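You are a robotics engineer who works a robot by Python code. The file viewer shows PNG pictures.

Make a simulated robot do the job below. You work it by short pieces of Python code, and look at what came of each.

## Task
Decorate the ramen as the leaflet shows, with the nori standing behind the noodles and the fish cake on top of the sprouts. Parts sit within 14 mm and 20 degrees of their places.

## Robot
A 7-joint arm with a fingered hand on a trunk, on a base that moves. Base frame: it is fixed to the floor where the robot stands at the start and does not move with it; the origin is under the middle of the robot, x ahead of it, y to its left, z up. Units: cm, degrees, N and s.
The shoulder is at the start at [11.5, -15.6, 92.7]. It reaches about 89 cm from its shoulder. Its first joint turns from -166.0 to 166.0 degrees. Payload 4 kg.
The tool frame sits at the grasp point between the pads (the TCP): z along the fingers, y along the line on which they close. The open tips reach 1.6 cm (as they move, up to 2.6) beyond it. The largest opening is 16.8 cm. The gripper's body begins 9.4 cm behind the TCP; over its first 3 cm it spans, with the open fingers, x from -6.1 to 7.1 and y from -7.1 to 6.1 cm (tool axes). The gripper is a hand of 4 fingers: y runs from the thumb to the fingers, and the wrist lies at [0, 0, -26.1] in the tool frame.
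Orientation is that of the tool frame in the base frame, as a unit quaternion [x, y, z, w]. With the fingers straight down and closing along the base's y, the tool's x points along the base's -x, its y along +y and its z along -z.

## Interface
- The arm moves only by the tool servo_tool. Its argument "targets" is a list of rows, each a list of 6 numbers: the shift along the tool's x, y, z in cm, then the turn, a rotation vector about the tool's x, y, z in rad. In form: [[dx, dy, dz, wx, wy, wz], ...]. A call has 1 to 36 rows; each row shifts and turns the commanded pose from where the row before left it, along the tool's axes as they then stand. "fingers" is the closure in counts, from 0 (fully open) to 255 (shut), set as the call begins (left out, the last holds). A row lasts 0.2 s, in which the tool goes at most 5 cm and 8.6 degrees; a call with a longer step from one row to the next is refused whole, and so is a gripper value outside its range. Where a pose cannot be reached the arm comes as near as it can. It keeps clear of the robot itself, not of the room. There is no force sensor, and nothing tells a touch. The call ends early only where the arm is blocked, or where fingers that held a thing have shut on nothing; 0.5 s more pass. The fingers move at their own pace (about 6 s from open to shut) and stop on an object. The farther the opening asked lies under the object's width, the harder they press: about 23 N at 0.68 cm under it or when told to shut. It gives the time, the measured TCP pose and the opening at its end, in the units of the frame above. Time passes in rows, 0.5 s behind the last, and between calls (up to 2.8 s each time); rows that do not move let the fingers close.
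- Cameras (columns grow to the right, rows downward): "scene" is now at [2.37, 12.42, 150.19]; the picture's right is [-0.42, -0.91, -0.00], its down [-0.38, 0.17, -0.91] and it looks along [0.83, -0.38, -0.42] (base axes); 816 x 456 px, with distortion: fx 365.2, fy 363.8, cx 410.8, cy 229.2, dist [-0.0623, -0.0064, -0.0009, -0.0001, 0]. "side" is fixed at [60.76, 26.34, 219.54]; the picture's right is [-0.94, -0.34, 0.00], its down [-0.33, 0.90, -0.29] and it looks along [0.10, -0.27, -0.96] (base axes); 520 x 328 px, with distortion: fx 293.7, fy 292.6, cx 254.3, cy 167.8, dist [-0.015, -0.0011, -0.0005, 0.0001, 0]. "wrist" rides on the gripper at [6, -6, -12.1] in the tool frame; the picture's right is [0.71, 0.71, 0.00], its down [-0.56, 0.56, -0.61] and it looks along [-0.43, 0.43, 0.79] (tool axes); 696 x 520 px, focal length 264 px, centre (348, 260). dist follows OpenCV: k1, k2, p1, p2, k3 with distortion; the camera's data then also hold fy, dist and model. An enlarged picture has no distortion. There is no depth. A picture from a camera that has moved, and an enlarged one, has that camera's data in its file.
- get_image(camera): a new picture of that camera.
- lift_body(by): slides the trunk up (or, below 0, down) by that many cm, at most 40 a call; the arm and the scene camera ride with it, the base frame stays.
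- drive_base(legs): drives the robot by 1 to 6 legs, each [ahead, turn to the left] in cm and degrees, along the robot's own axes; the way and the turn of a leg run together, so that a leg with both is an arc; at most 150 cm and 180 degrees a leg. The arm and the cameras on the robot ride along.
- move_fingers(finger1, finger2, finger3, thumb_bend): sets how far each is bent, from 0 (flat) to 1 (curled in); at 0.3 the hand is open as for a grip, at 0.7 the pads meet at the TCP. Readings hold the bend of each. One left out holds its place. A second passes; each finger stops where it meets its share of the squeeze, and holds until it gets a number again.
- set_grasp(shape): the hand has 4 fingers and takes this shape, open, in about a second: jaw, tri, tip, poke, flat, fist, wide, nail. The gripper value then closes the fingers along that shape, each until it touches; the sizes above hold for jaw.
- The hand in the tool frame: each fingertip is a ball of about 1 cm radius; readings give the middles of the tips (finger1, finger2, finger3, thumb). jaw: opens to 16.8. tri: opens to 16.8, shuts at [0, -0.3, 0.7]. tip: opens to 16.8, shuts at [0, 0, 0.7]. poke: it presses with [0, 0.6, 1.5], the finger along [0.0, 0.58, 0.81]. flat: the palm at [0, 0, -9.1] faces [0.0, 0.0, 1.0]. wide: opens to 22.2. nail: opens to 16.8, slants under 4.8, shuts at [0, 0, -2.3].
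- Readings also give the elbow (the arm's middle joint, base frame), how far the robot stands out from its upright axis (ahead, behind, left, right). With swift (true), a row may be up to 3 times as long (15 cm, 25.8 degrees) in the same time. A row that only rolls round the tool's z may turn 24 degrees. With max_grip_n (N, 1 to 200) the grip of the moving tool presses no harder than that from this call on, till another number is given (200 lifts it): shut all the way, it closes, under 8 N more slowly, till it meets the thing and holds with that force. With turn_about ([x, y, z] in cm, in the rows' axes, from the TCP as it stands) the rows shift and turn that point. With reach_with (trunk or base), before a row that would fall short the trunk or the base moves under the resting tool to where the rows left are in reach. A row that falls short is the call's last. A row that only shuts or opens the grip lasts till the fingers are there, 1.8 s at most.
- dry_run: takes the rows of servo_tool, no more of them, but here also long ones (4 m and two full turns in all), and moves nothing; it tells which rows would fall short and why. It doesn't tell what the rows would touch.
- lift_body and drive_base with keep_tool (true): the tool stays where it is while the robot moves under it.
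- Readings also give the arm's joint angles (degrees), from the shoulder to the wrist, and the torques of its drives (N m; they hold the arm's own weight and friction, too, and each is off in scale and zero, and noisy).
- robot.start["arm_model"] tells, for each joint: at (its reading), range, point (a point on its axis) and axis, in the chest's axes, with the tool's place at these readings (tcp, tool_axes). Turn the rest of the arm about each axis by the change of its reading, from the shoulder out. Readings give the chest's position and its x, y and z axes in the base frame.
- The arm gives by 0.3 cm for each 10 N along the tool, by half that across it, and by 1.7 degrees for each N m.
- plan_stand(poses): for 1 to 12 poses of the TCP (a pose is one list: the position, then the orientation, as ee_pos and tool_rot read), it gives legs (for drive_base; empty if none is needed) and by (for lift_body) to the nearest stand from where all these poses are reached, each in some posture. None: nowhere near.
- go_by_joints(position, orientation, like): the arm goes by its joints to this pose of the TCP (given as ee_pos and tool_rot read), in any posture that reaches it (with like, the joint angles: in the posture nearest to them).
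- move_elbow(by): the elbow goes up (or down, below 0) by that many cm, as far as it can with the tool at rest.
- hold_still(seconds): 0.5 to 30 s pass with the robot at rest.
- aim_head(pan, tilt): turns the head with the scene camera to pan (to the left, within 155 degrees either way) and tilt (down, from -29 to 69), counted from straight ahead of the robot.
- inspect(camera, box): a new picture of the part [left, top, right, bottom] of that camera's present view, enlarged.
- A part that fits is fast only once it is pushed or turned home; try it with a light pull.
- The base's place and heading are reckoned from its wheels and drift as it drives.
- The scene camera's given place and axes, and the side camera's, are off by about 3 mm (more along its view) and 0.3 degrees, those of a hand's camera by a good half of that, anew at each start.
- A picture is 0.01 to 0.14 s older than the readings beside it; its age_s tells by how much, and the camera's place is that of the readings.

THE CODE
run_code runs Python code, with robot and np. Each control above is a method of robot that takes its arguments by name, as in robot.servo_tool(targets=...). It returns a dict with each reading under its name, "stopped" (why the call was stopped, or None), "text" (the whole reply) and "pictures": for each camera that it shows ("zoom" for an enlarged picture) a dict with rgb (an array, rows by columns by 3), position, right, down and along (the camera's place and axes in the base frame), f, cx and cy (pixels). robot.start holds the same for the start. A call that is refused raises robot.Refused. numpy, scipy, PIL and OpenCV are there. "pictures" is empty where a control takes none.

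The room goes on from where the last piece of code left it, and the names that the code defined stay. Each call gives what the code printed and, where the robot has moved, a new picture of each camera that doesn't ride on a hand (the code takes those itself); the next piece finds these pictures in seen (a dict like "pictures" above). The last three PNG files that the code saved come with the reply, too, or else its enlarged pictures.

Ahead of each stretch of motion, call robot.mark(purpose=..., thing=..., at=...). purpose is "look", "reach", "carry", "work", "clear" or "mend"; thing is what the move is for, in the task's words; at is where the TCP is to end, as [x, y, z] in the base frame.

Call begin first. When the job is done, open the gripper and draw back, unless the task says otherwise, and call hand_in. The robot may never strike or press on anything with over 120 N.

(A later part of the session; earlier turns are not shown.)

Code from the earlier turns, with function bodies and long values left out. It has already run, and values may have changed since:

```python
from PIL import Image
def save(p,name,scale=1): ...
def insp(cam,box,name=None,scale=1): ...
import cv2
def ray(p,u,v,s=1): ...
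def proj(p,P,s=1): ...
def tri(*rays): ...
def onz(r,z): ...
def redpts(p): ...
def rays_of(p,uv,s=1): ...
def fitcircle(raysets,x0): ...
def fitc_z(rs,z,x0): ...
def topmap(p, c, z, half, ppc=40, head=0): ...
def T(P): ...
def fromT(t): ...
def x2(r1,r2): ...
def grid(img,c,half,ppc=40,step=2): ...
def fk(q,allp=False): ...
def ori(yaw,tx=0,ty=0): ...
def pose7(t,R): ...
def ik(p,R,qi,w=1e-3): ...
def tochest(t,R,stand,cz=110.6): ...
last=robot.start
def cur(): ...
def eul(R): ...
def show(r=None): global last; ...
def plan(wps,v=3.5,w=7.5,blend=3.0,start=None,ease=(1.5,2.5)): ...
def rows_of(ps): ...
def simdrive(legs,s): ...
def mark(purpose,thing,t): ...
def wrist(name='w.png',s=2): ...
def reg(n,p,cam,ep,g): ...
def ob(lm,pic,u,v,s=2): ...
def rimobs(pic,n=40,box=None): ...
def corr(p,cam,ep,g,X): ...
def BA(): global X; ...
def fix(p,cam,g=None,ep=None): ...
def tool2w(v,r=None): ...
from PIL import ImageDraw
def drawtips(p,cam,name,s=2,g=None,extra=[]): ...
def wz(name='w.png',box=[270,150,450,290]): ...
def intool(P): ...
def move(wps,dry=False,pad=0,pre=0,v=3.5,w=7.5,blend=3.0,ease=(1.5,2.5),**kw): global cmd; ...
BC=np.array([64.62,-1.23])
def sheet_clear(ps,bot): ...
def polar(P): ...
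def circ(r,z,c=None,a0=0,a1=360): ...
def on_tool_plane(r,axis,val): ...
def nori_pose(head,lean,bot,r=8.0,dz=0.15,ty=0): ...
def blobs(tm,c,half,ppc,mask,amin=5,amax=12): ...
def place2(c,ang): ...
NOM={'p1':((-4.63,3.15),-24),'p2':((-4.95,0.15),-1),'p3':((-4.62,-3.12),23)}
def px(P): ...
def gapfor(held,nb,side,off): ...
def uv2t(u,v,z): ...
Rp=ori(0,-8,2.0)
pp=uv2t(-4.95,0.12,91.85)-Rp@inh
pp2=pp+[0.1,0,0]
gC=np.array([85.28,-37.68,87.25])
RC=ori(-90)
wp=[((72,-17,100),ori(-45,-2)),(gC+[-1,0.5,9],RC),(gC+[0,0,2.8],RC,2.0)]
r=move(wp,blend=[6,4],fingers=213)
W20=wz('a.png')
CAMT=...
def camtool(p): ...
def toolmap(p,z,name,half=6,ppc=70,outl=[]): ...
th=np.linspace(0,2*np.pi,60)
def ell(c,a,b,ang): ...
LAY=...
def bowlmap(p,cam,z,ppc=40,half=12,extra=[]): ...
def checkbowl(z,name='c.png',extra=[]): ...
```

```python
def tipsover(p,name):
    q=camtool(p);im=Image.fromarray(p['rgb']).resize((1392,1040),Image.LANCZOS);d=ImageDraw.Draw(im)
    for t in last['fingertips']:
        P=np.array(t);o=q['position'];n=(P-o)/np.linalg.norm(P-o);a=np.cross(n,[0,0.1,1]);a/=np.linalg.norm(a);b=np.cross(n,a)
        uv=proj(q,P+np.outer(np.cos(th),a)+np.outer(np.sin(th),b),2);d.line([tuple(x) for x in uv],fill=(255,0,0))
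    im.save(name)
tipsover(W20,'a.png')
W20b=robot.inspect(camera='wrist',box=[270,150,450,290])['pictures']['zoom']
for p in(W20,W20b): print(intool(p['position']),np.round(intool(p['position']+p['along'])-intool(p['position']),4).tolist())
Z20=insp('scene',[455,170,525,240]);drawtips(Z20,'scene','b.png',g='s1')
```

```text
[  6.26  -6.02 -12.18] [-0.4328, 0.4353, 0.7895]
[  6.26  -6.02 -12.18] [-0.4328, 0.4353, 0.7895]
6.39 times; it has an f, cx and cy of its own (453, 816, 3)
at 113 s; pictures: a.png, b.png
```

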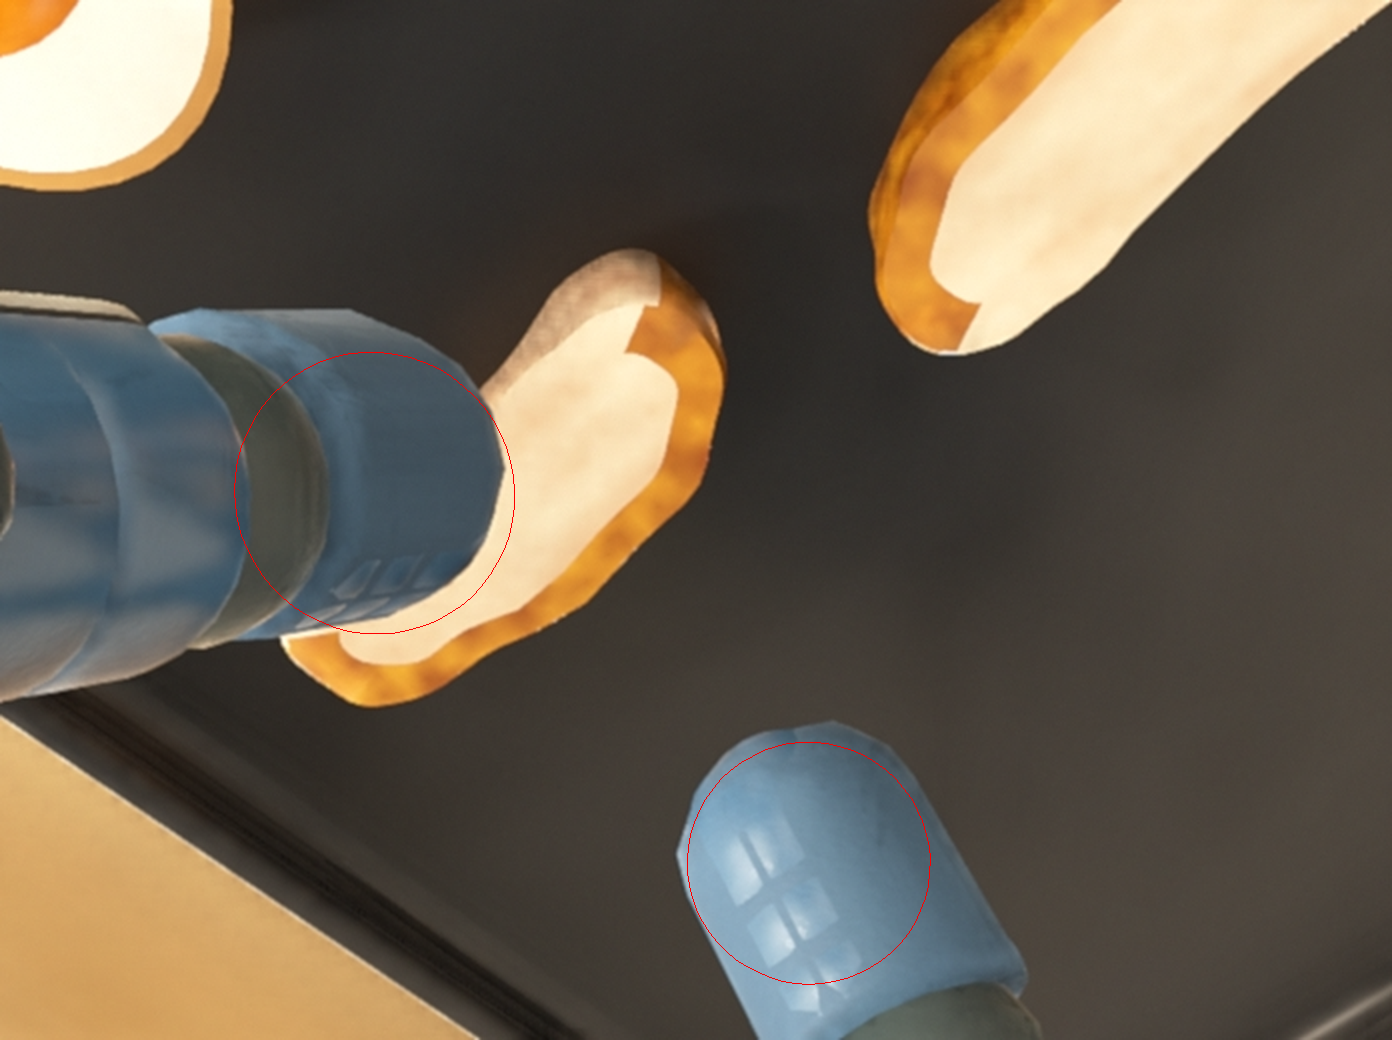

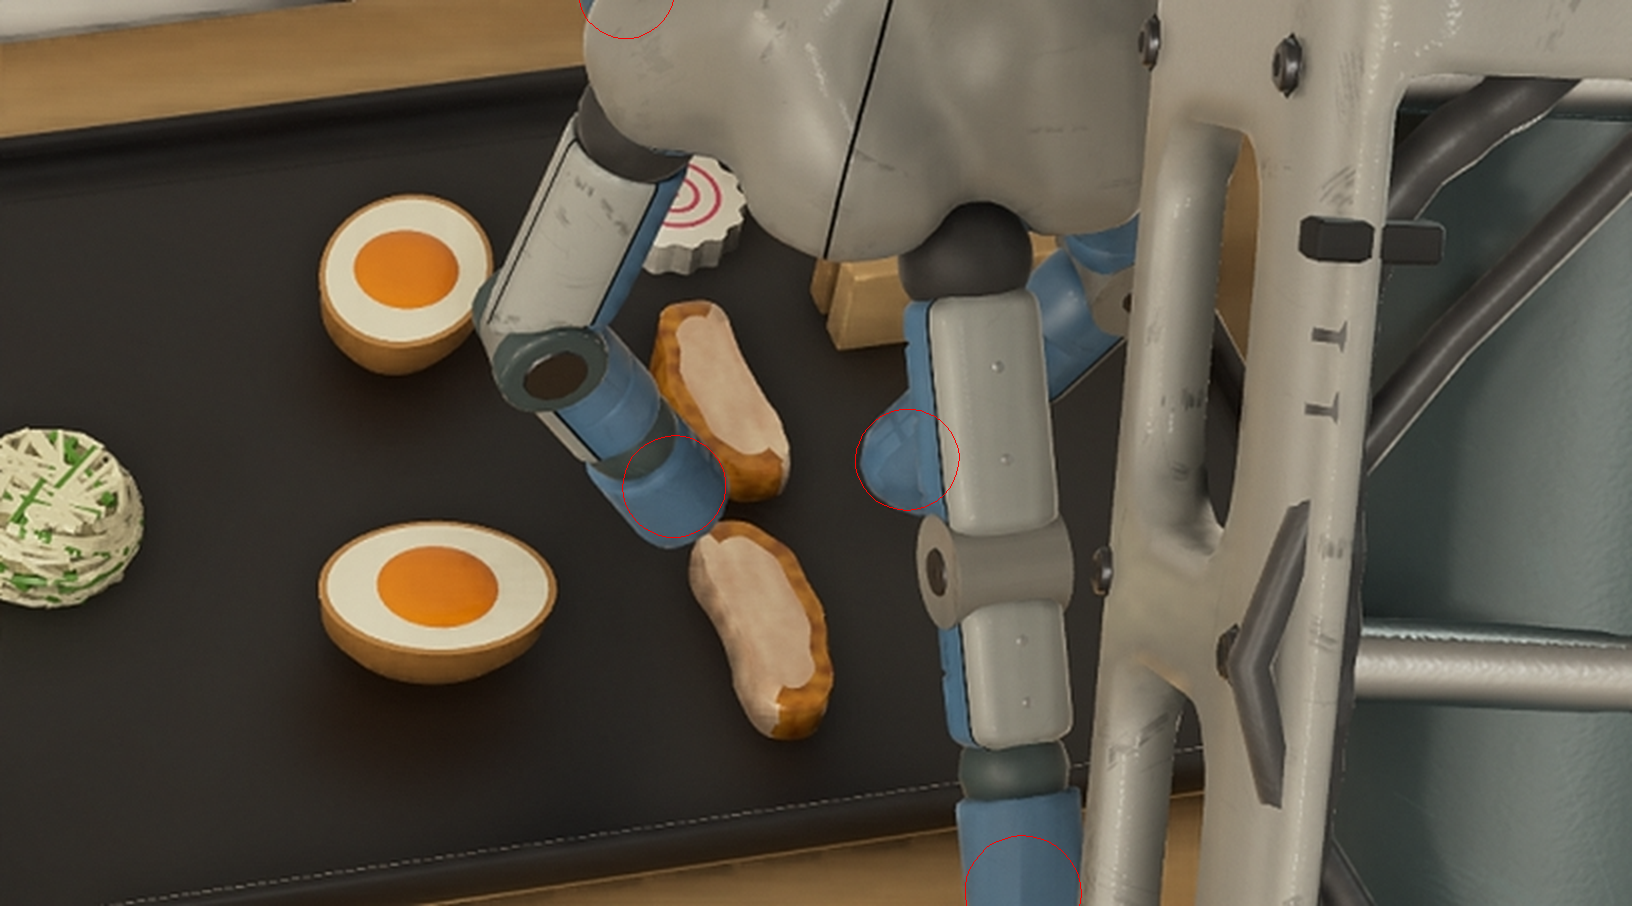

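```python
CAMT=dict(position=np.array([6,-6,-12.15]),right=np.array([1,1,0])/2**.5,down=np.array([-0.5583,0.5583,-0.6138]),along=np.array([-0.434,0.434,0.7895]))
gC=np.array([85.28,-37.5,87.2])
r=move([(gC+[0,0,1.6],RC),(gC,RC)],v=0.9,blend=0.5)
def grip(val,n=2,**kw):
    r=robot.servo_tool(targets=[[0.]*6]*n,fingers=val,**kw);show(r);return r
W21=wz('a.png');toolmap(W21,0.8,'a.png',outl=[place2((0.9,-0.12),0)])
r=grip(255,1,max_grip_n=6)
W22=wz('b.png');toolmap(W22,0.8,'c.png',outl=[place2((0.9,-0.12),0)])
```

```text
5 rows
t 114.4 stop None | T [ 85.16 -37.6   87.38] ori [-90.1   -0.13   0.22] gap 2.89 tip bend [0.04, 0.63, 0.04, 0.63]
  q [20.6, -7.6, 34.2, 98.9, 0.3, 47.0, 76.8] trunk [-59.1, -0.1] base [20.09, -25.49, -8.5]
  tips [[12.38, 0.01, -1.34], [-0.07, 2.38, 0.66], [-12.4, 0.01, -1.3], [0.01, -2.4, 0.63]] tq [-0.13, -0.37, -12.59, -5.37, -0.03, -0.16, -0.09]
  err [-0.12 -0.1   0.18]
t 115.7 stop None | T [ 85.18 -37.6   87.35] ori [-90.1   -0.13   0.22] gap 1.47 tip bend [0.13, 0.67, 0.13, 0.66]
  q [20.6, -7.6, 34.3, 98.9, 0.3, 47.0, 76.8] trunk [-59.1, -0.1] base [20.09, -25.49, -8.5]
  tips [[11.43, 0.08, -0.49], [0.01, 1.59, 0.64], [-11.42, 0.01, -0.5], [-0.11, -1.59, 0.66]] tq [-0.19, -0.56, -12.88, -5.6, -0.06, -0.06, -0.07]
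at 116 s; pictures: scene, side, a.png, b.png, c.png
```

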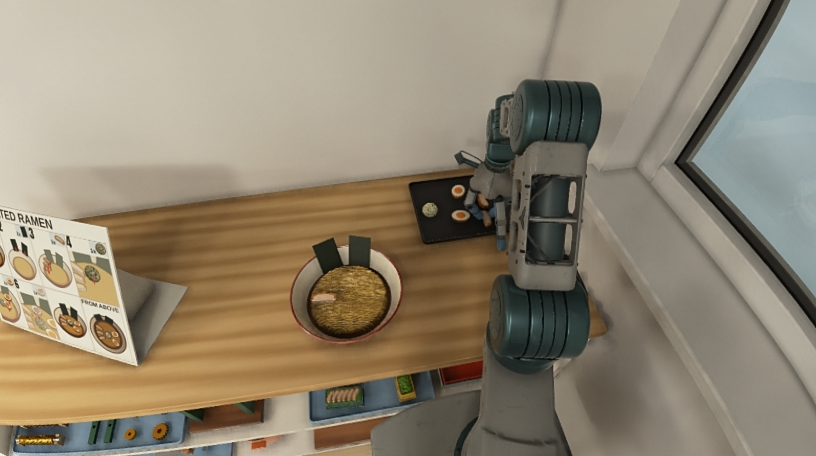

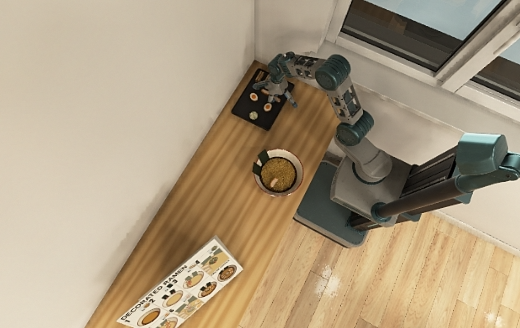

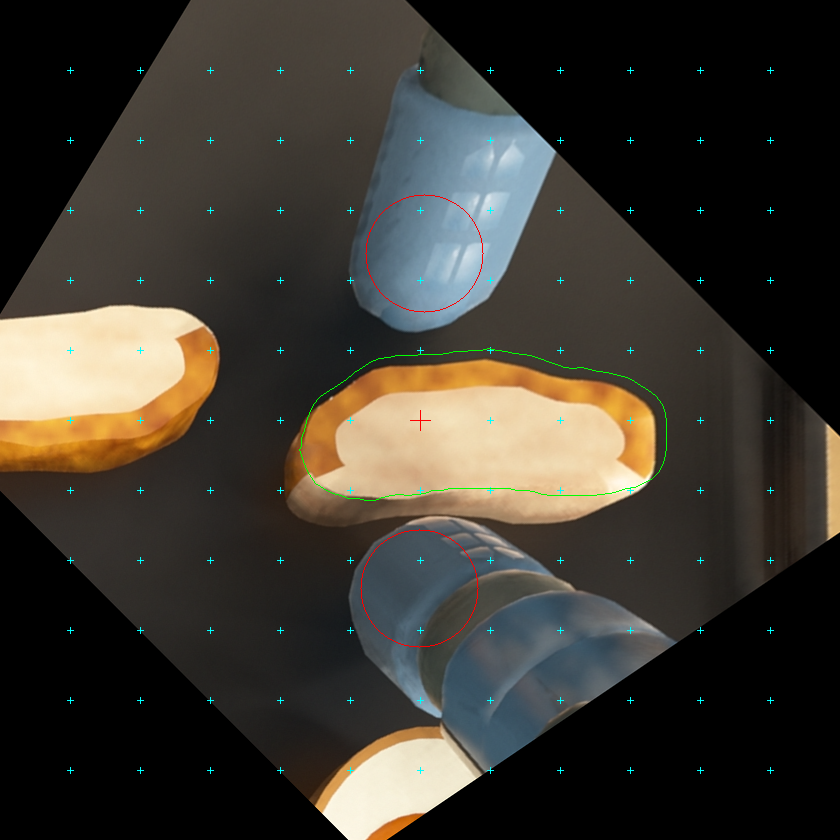

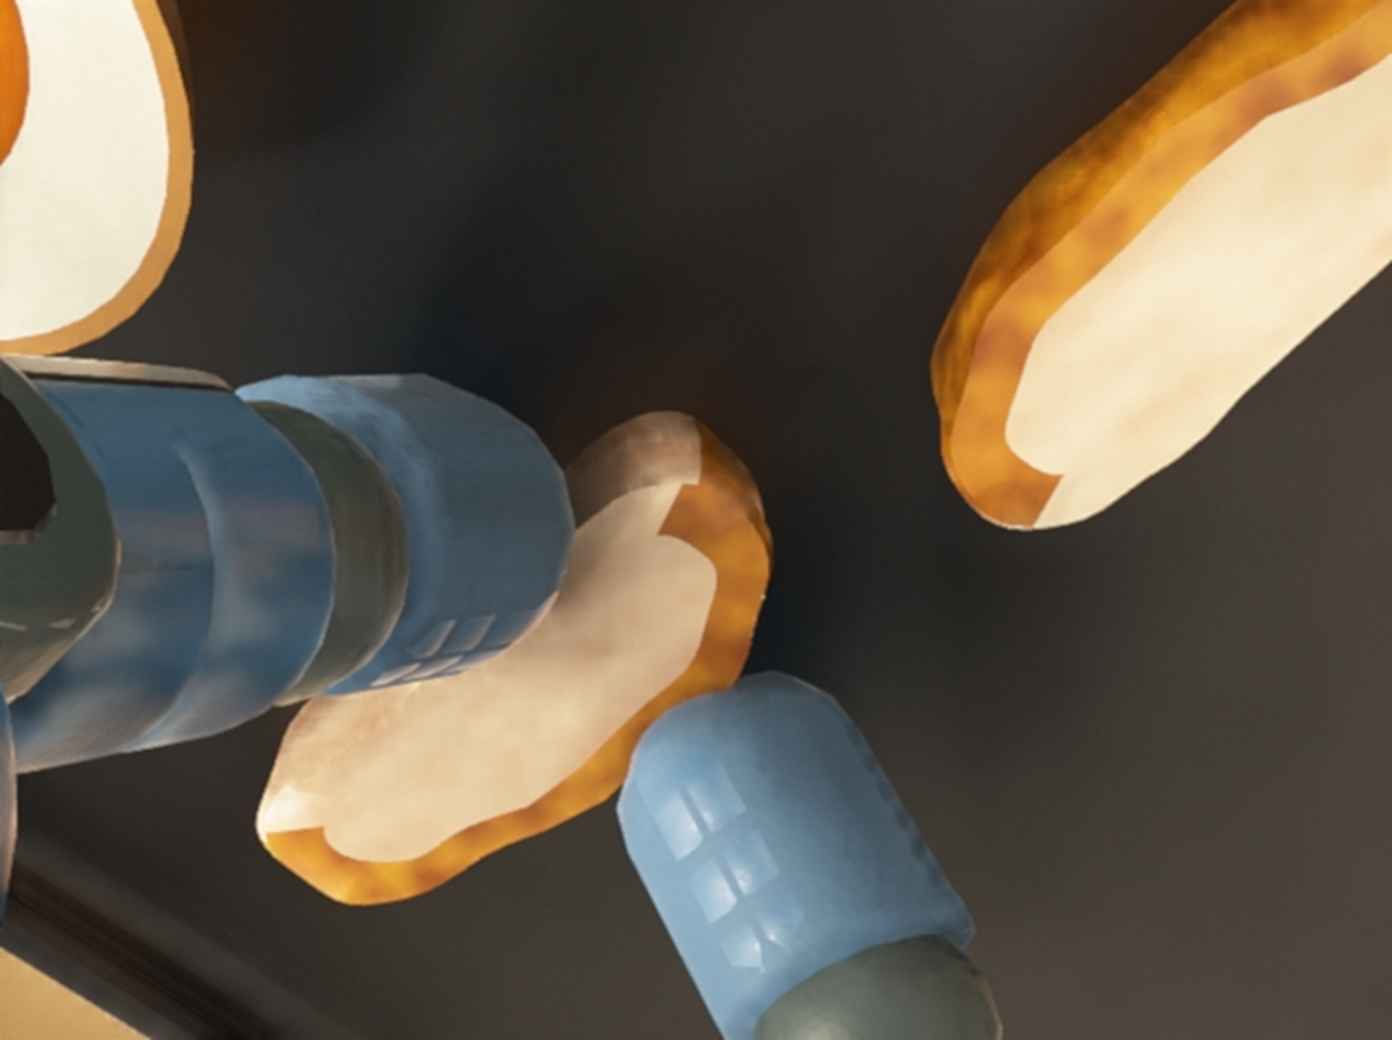

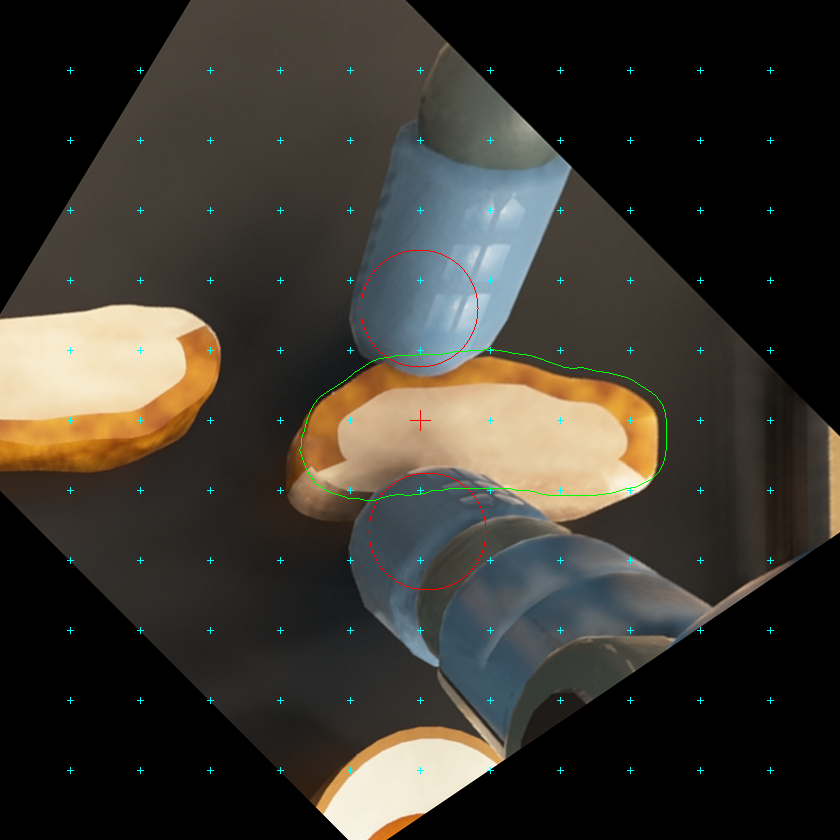

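```python
mark('carry','pork',uv2t(-5.2,4,92.9))
r=move([(gC+[0,0,1.5],RC)],v=0.6)
W23=wz('b.png');toolmap(W23,0.85,'c.png',outl=[place2((0.9,-0.12),0)]);Z23=insp('scene',[455,170,525,240],'a.png',2)
```

```text
5 rows
t 117.2 stop None | T [ 85.27 -37.48  88.75] ori [-90.1   -0.13   0.22] gap 1.52 tip bend [0.26, 0.67, 0.26, 0.66]
  q [20.4, -7.5, 32.4, 98.6, 0.3, 49.2, 76.9] trunk [-59.1, -0.1] base [20.09, -25.49, -8.5]
  tips [[9.89, -0.01, 0.49], [0.03, 1.77, 0.68], [-9.79, -0.04, 0.54], [-0.11, -1.59, 0.66]] tq [-0.05, -0.38, -12.4, -5.82, -0.02, -0.11, -0.08]
  err [-0.01  0.02  0.05]
6.39 times; it has an f, cx and cy of its own (453, 816, 3)
at 117 s; pictures: scene, side, b.png, c.png, a.png
```

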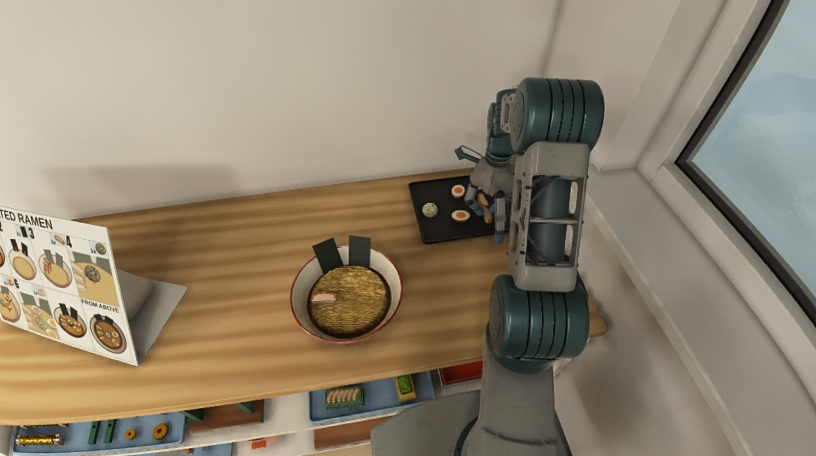

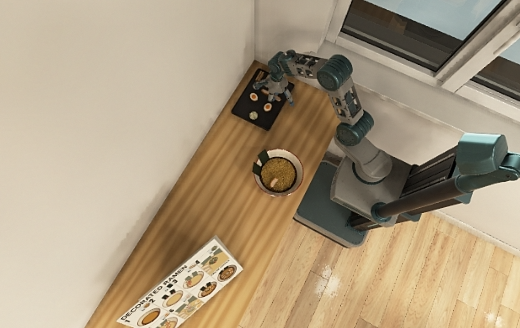

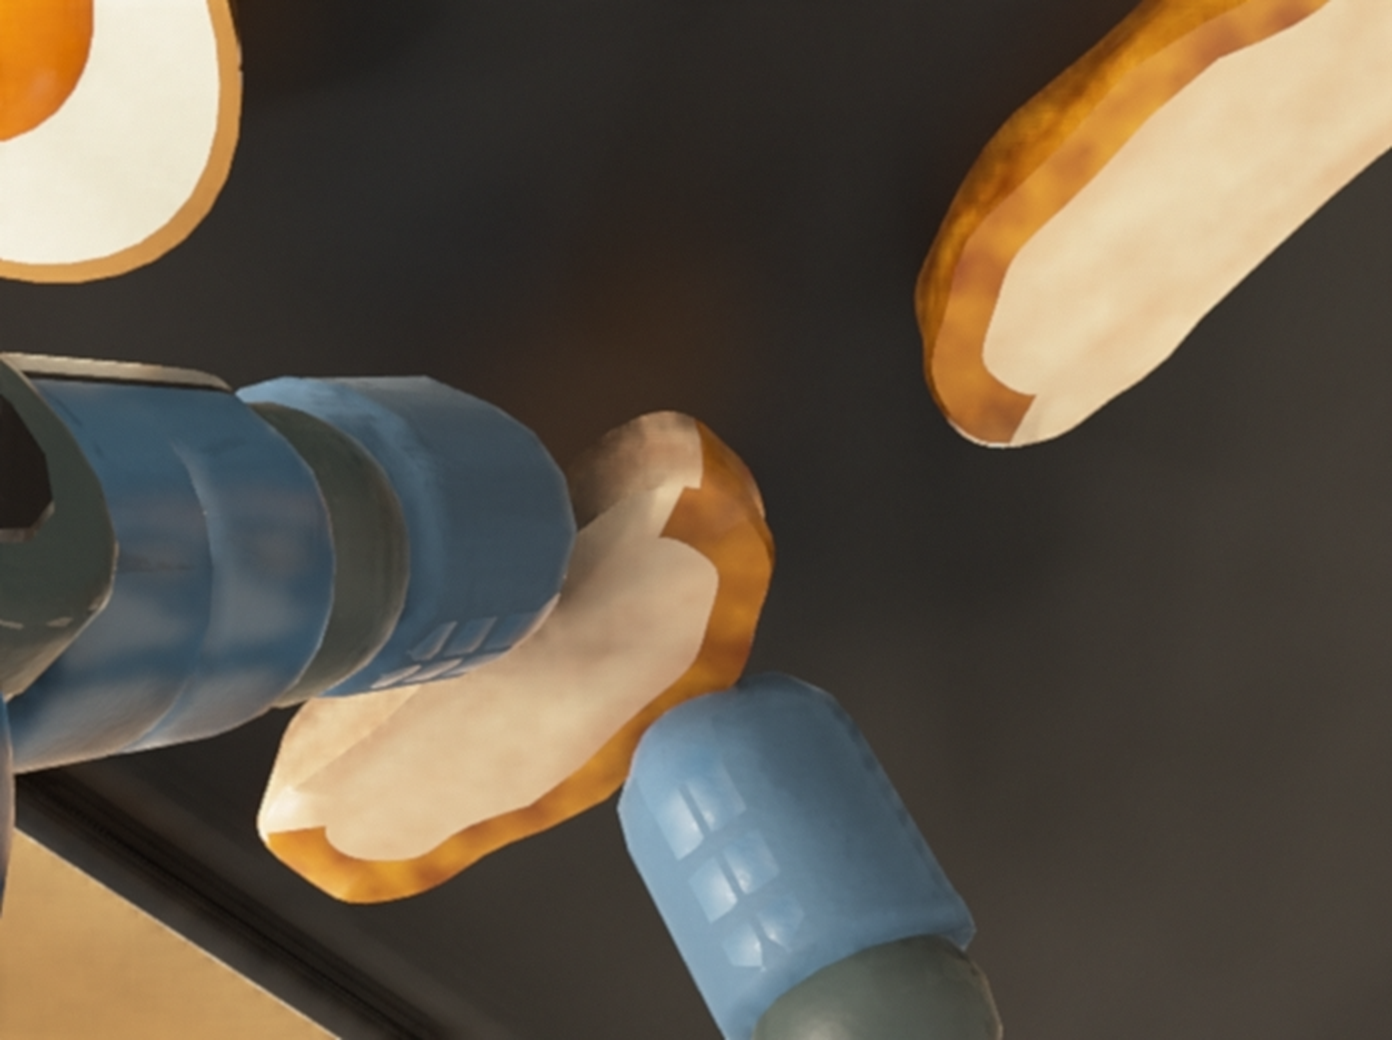

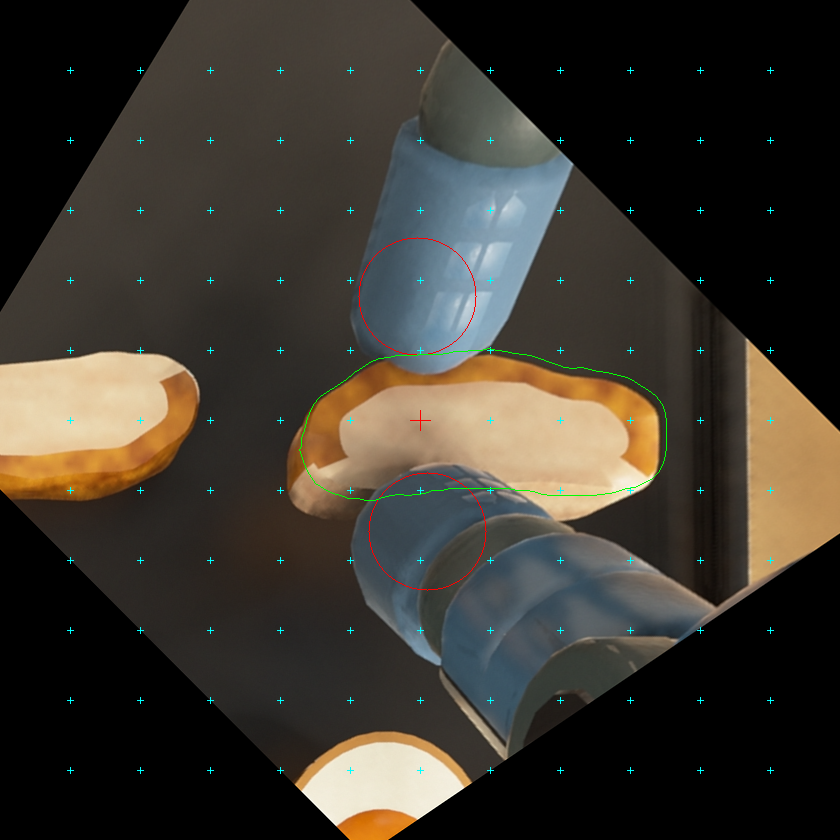

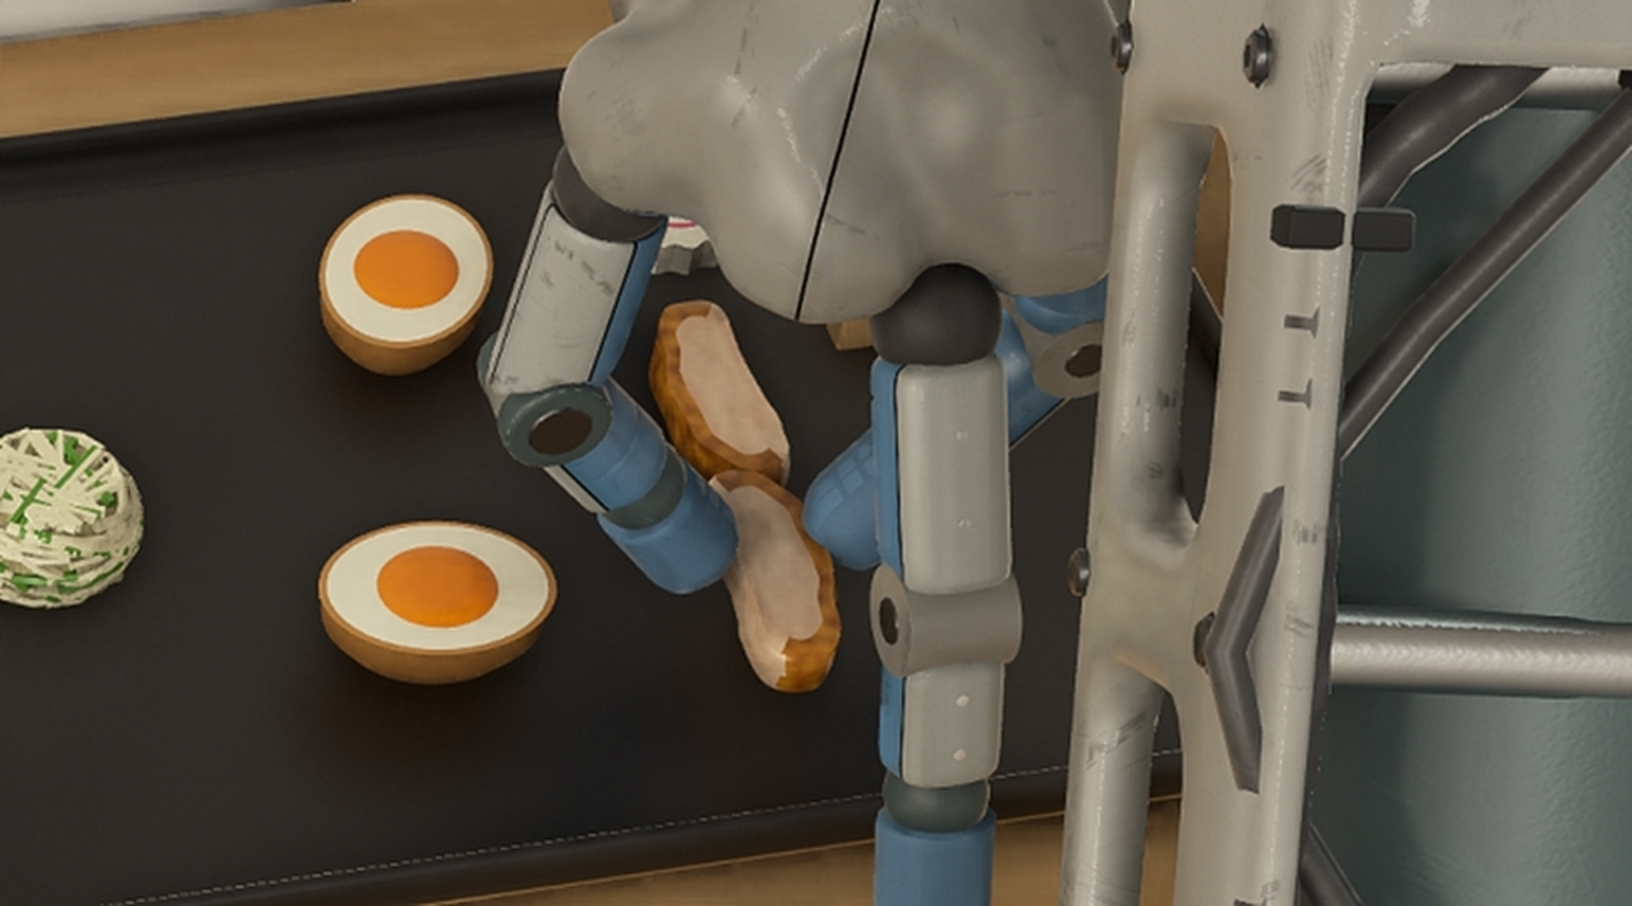

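```python
r=grip(243,1)
W23=wz('b.png')
```

```text
t 117.5 stop None | T [ 85.28 -37.48  88.75] ori [-90.1   -0.13   0.22] gap 1.52 tip bend [0.28, 0.67, 0.26, 0.66]
  q [20.4, -7.5, 32.4, 98.5, 0.3, 49.2, 76.9] trunk [-59.1, -0.1] base [20.09, -25.49, -8.5]
  tips [[9.64, -0.04, 0.46], [0.03, 1.77, 0.68], [-9.79, -0.04, 0.54], [-0.11, -1.59, 0.66]] tq [-0.12, -0.51, -12.47, -5.69, -0.03, -0.1, -0.08]
at 118 s; pictures: scene, side, b.png
```

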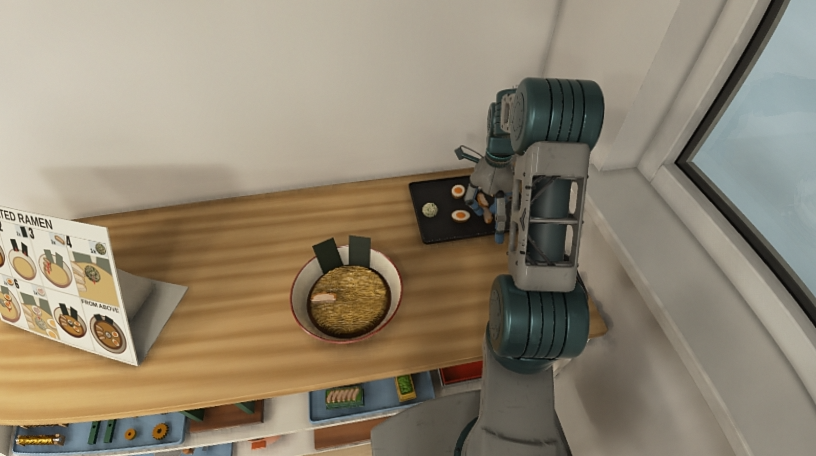

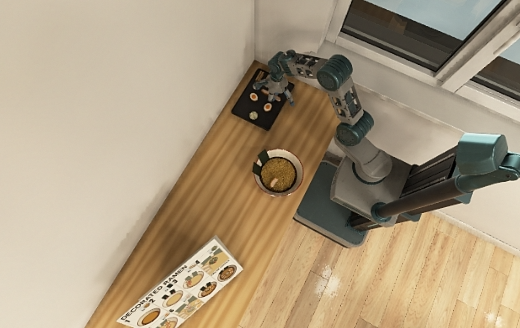

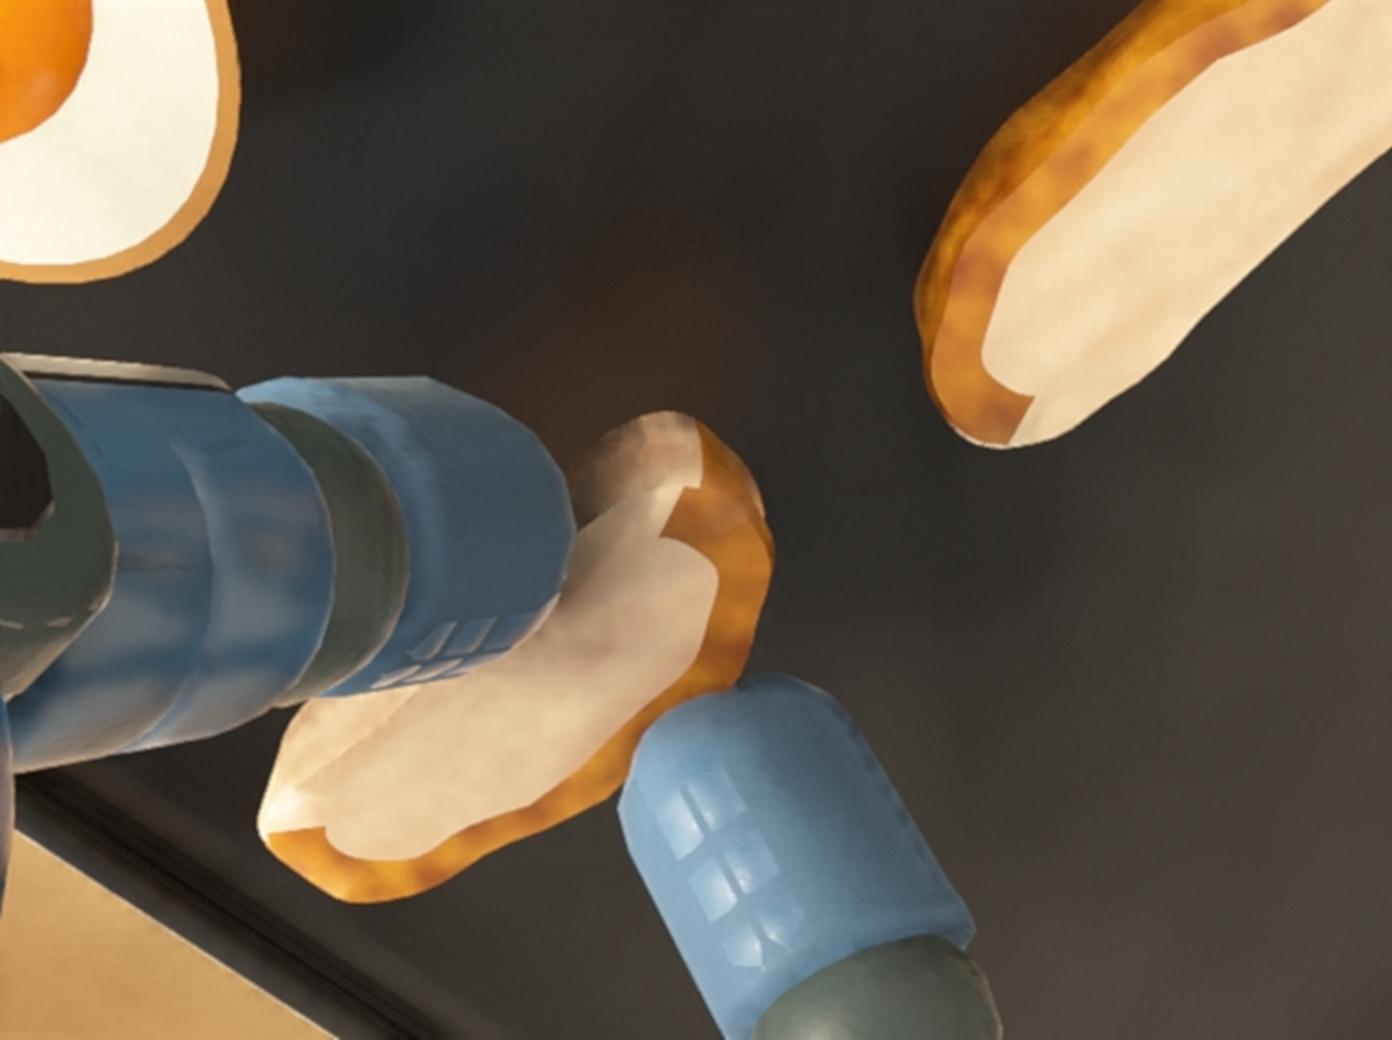

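```python
r=move([(gC+[-1.0,1.0,6.0],ori(-85))],v=2.0,ease=(1.5,1.0))
```

```text
4 rows
t 118.8 stop None | T [ 84.02 -36.47  93.3 ] ori [-85.05  -0.35   0.1 ] gap 1.52 tip bend [0.28, 0.67, 0.27, 0.66]
  q [22.9, -12.3, 25.1, 100.2, 0.6, 54.7, 73.8] trunk [-59.1, -0.1] base [20.09, -25.49, -8.5]
  tips [[9.64, -0.04, 0.46], [0.03, 1.77, 0.68], [-9.71, 0.06, 0.53], [-0.11, -1.59, 0.66]] tq [0.14, -0.69, -11.93, -5.95, -0.07, -0.15, -0.06]
  err [-0.26  0.03  0.1 ]
at 119 s; pictures: scene, side
```

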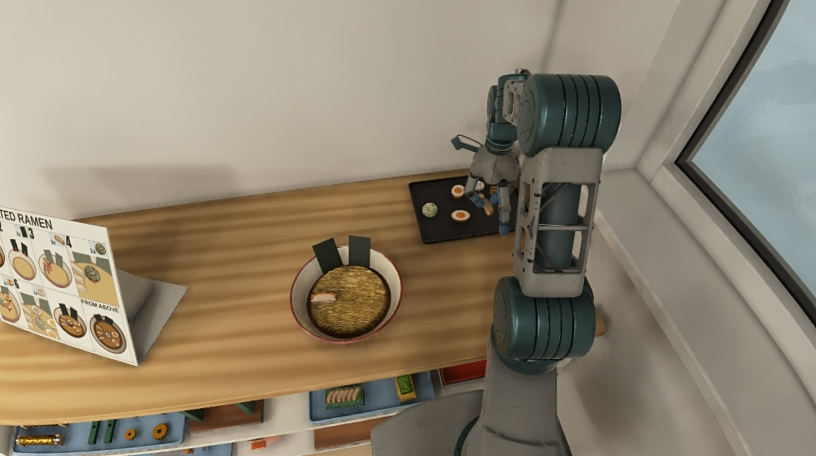

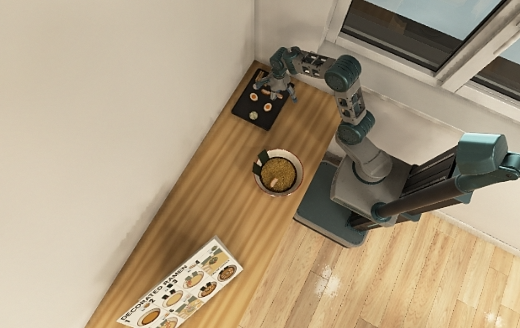

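```python
P2=((-4.85,-0.03),-6)
def pork_pose(c,ang,inh,inang,z):
    R=ori(ang-inang);p=uv2t(c[0],c[1],0)-R@np.r_[inh,0];p[2]=z;return p,R
def t2uv(p): return np.array([BC[1]-p[1],p[0]-BC[0]])
P1=((-4.52,3.6),-27)
pp,Rp=pork_pose(*P1,(-0.8,-0.17),-1,92.87)
print(pp,'thumb clearance',np.linalg.norm(place2(*P2)-t2uv(pp+Rp@[0,-2.0,0]),axis=1).min()-1.06)
wp=[((76,-25,99.7),ori(-65)),((pp[0]-1,pp[1]-0.5,99.7),Rp),(pp+[0,0,1.5],Rp,1.8)]
ps=move(wp,blend=[6,3.5],dry=True)
mark('carry','pork',pp)
r=move(wp,blend=[6,3.5],v=3.2)
W24=wz('a.png');toolmap(W24,0.85,'b.png',outl=[place2((0.8,-0.17),-1)])
Image.fromarray(bowlmap(W24,'wrist',92.1,extra=[place2(*P2),ell(t2uv(pp+Rp@[0,-2.0,0]),1.06,1.06,0)])).save('c.png')
```

```text
[68.72  3.93 92.87] thumb clearance 0.11767525687451696
17 rows
every row is in reach
fingertips at the last pose, as now bent (base frame): [[74.1, 1.7, 93.8], [70.0, -7.2, 93.7], [63.0, -14.2, 93.9], [67.2, -5.4, 93.8]]
19 rows
t 122.8 stop None | T [68.65  4.1  94.46] ori [-25.96   0.15  -0.21] gap 1.52 tip bend [0.28, 0.67, 0.27, 0.66]
  q [-11.4, -33.7, 9.7, 119.9, -0.4, 50.4, 71.3] trunk [-59.1, -0.1] base [20.09, -25.49, -8.5]
  tips [[9.64, -0.04, 0.46], [0.03, 1.77, 0.68], [-9.71, 0.06, 0.53], [-0.11, -1.59, 0.66]] tq [-0.09, -0.44, -8.92, -5.4, 0.03, -0.15, -0.08]
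  err [-0.08  0.17  0.09]
at 123 s; pictures: scene, side, a.png, b.png, c.png
```

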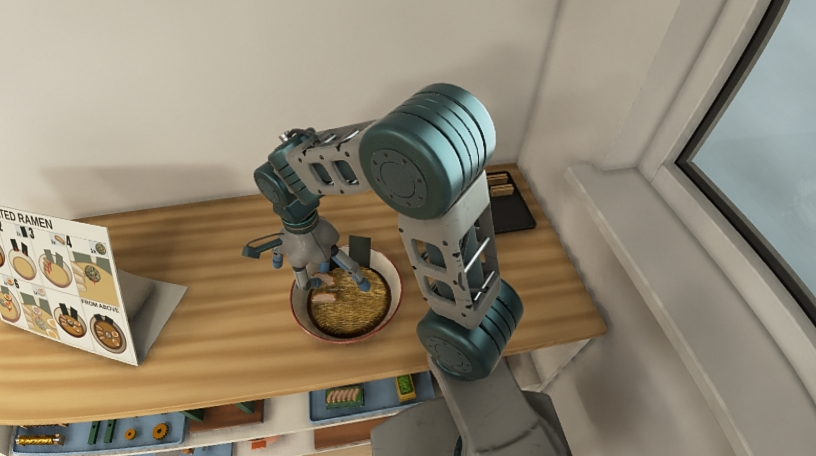

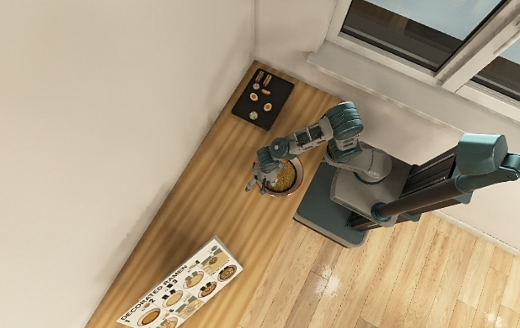

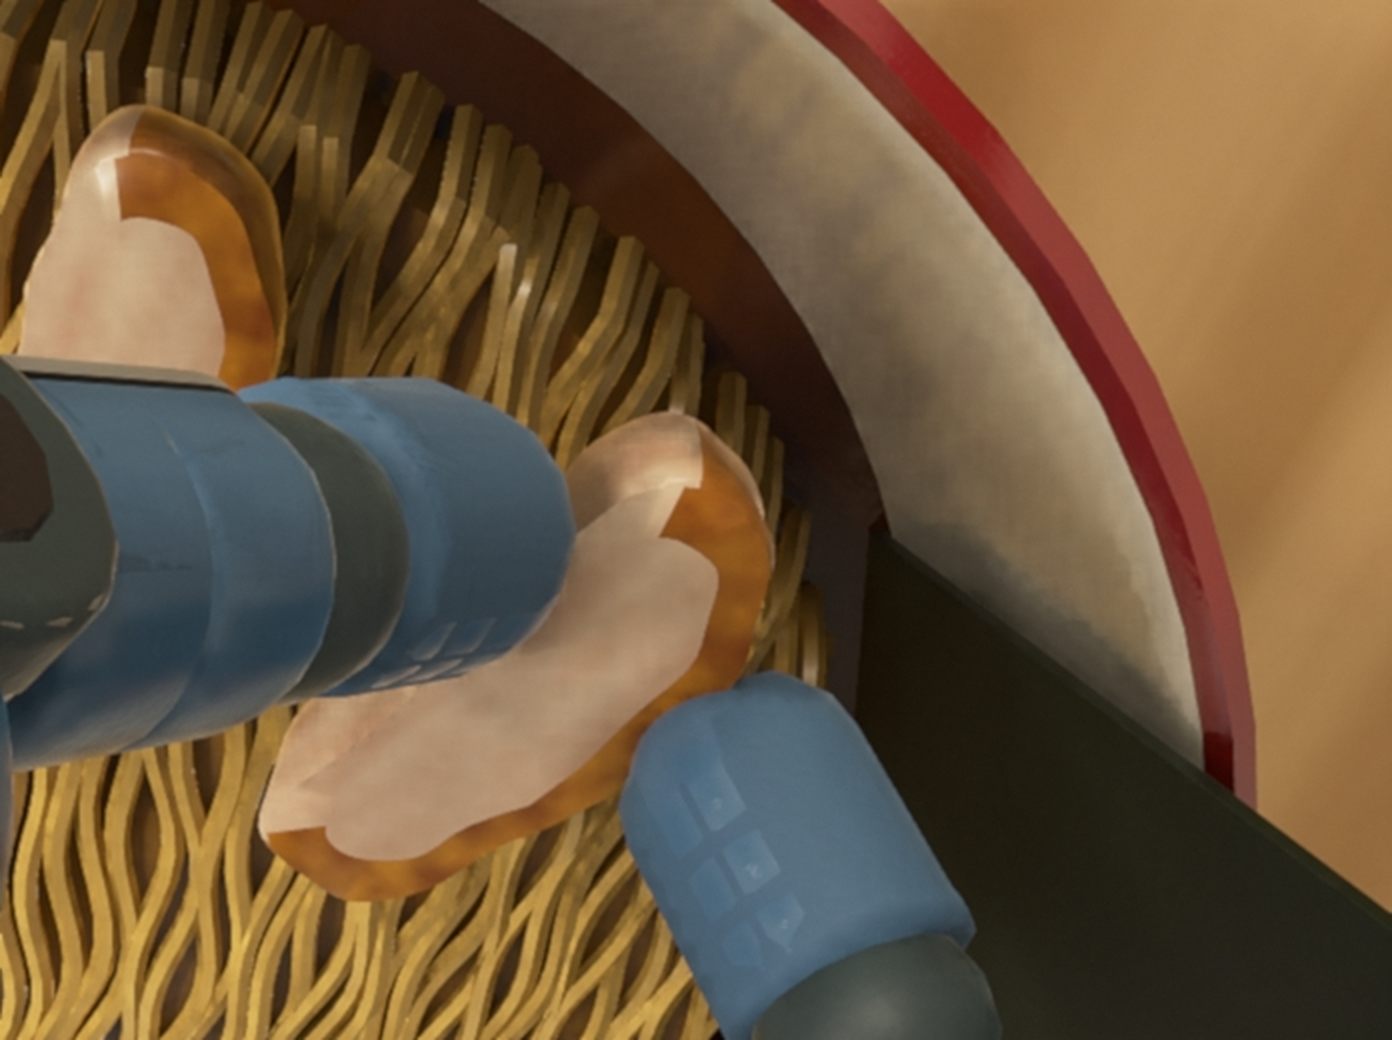

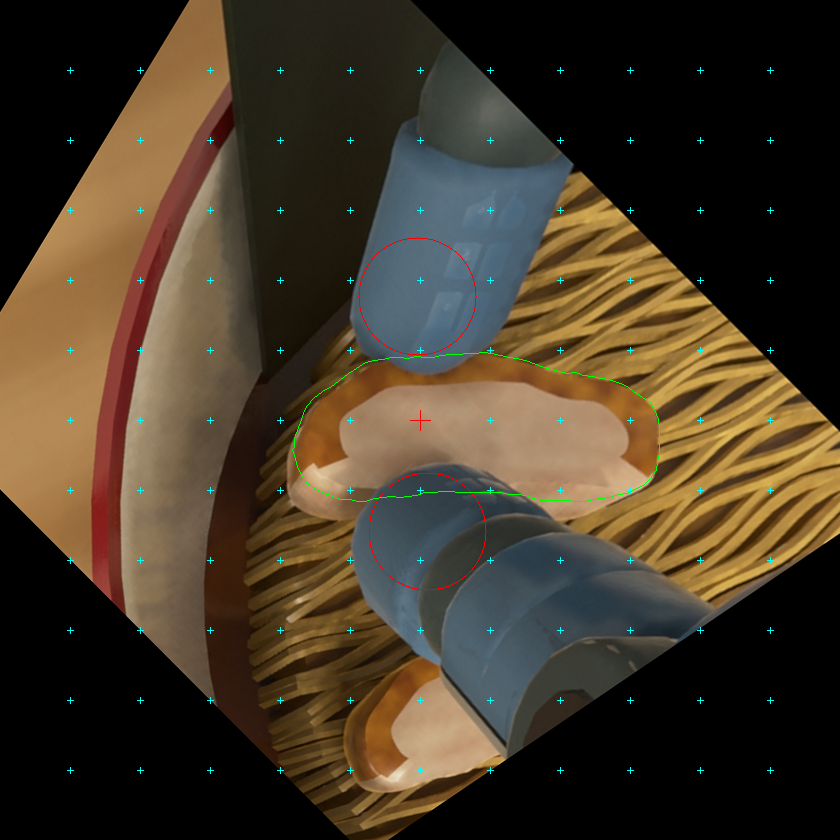

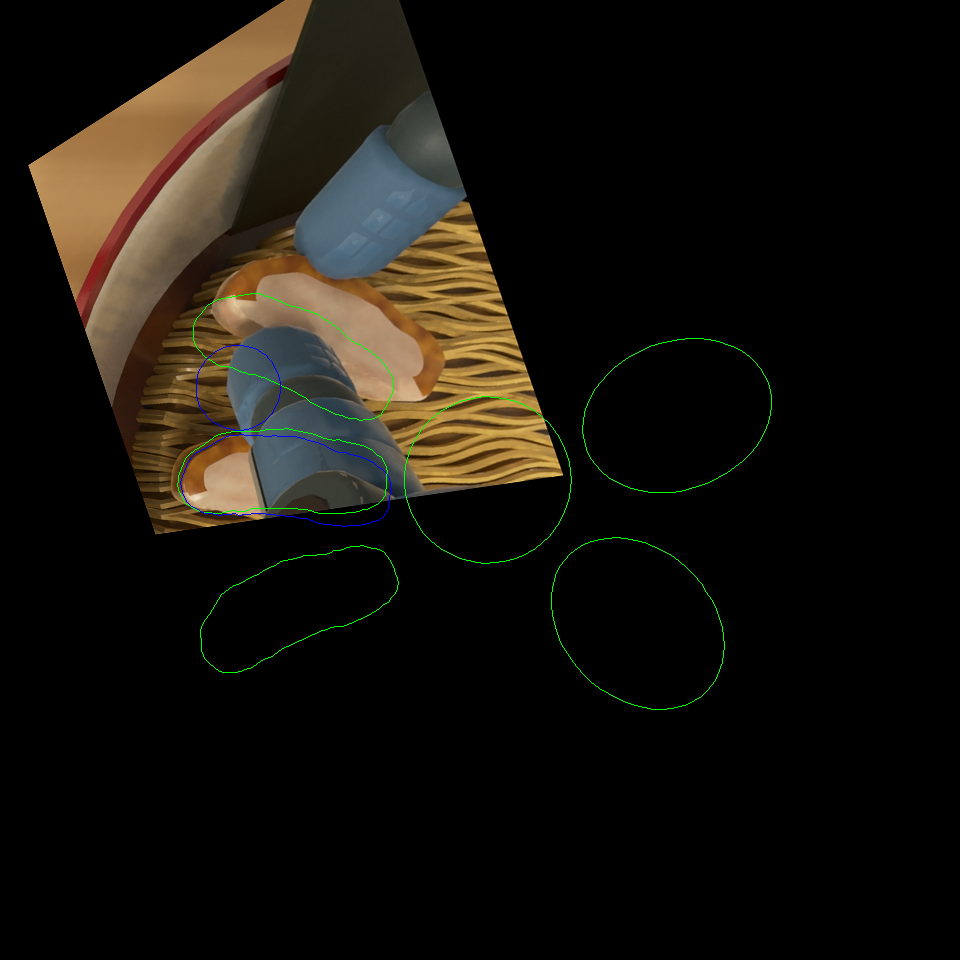

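```python
r=move([(pp+[0.05,0,0],Rp)],v=0.6)
mark('clear','pork',pp+[0,0,6.8])
r=grip(223,1)
W25=wz('a.png')
```

```text
5 rows
t 124.4 stop None | T [68.77  3.97 92.84] ori [-25.96   0.11   0.2 ] gap 1.51 tip bend [0.28, 0.67, 0.27, 0.66]
  q [-11.6, -33.7, 11.7, 120.7, 0.0, 47.8, 71.2] trunk [-59.1, -0.1] base [20.09, -25.49, -8.5]
  tips [[9.64, -0.04, 0.46], [0.03, 1.77, 0.68], [-9.71, 0.06, 0.53], [-0.11, -1.59, 0.66]] tq [-0.27, -0.16, -8.57, -5.42, -0.01, -0.04, -0.1]
  err [-0.    0.03 -0.03]
t 125.5 stop None | T [68.78  3.97 92.82] ori [-25.96   0.16   0.3 ] gap 2.08 tip bend [0.16, 0.65, 0.17, 0.65]
  q [-11.6, -33.7, 11.8, 120.7, 0.0, 47.8, 71.2] trunk [-59.1, -0.1] base [20.09, -25.49, -8.5]
  tips [[10.98, -0.03, -0.29], [0.01, 2.02, 0.75], [-11.19, -0.05, -0.33], [-0.01, -1.97, 0.67]] tq [0.01, -0.57, -8.79, -5.56, -0.04, -0.08, -0.08]
at 125 s; pictures: scene, side, a.png
```

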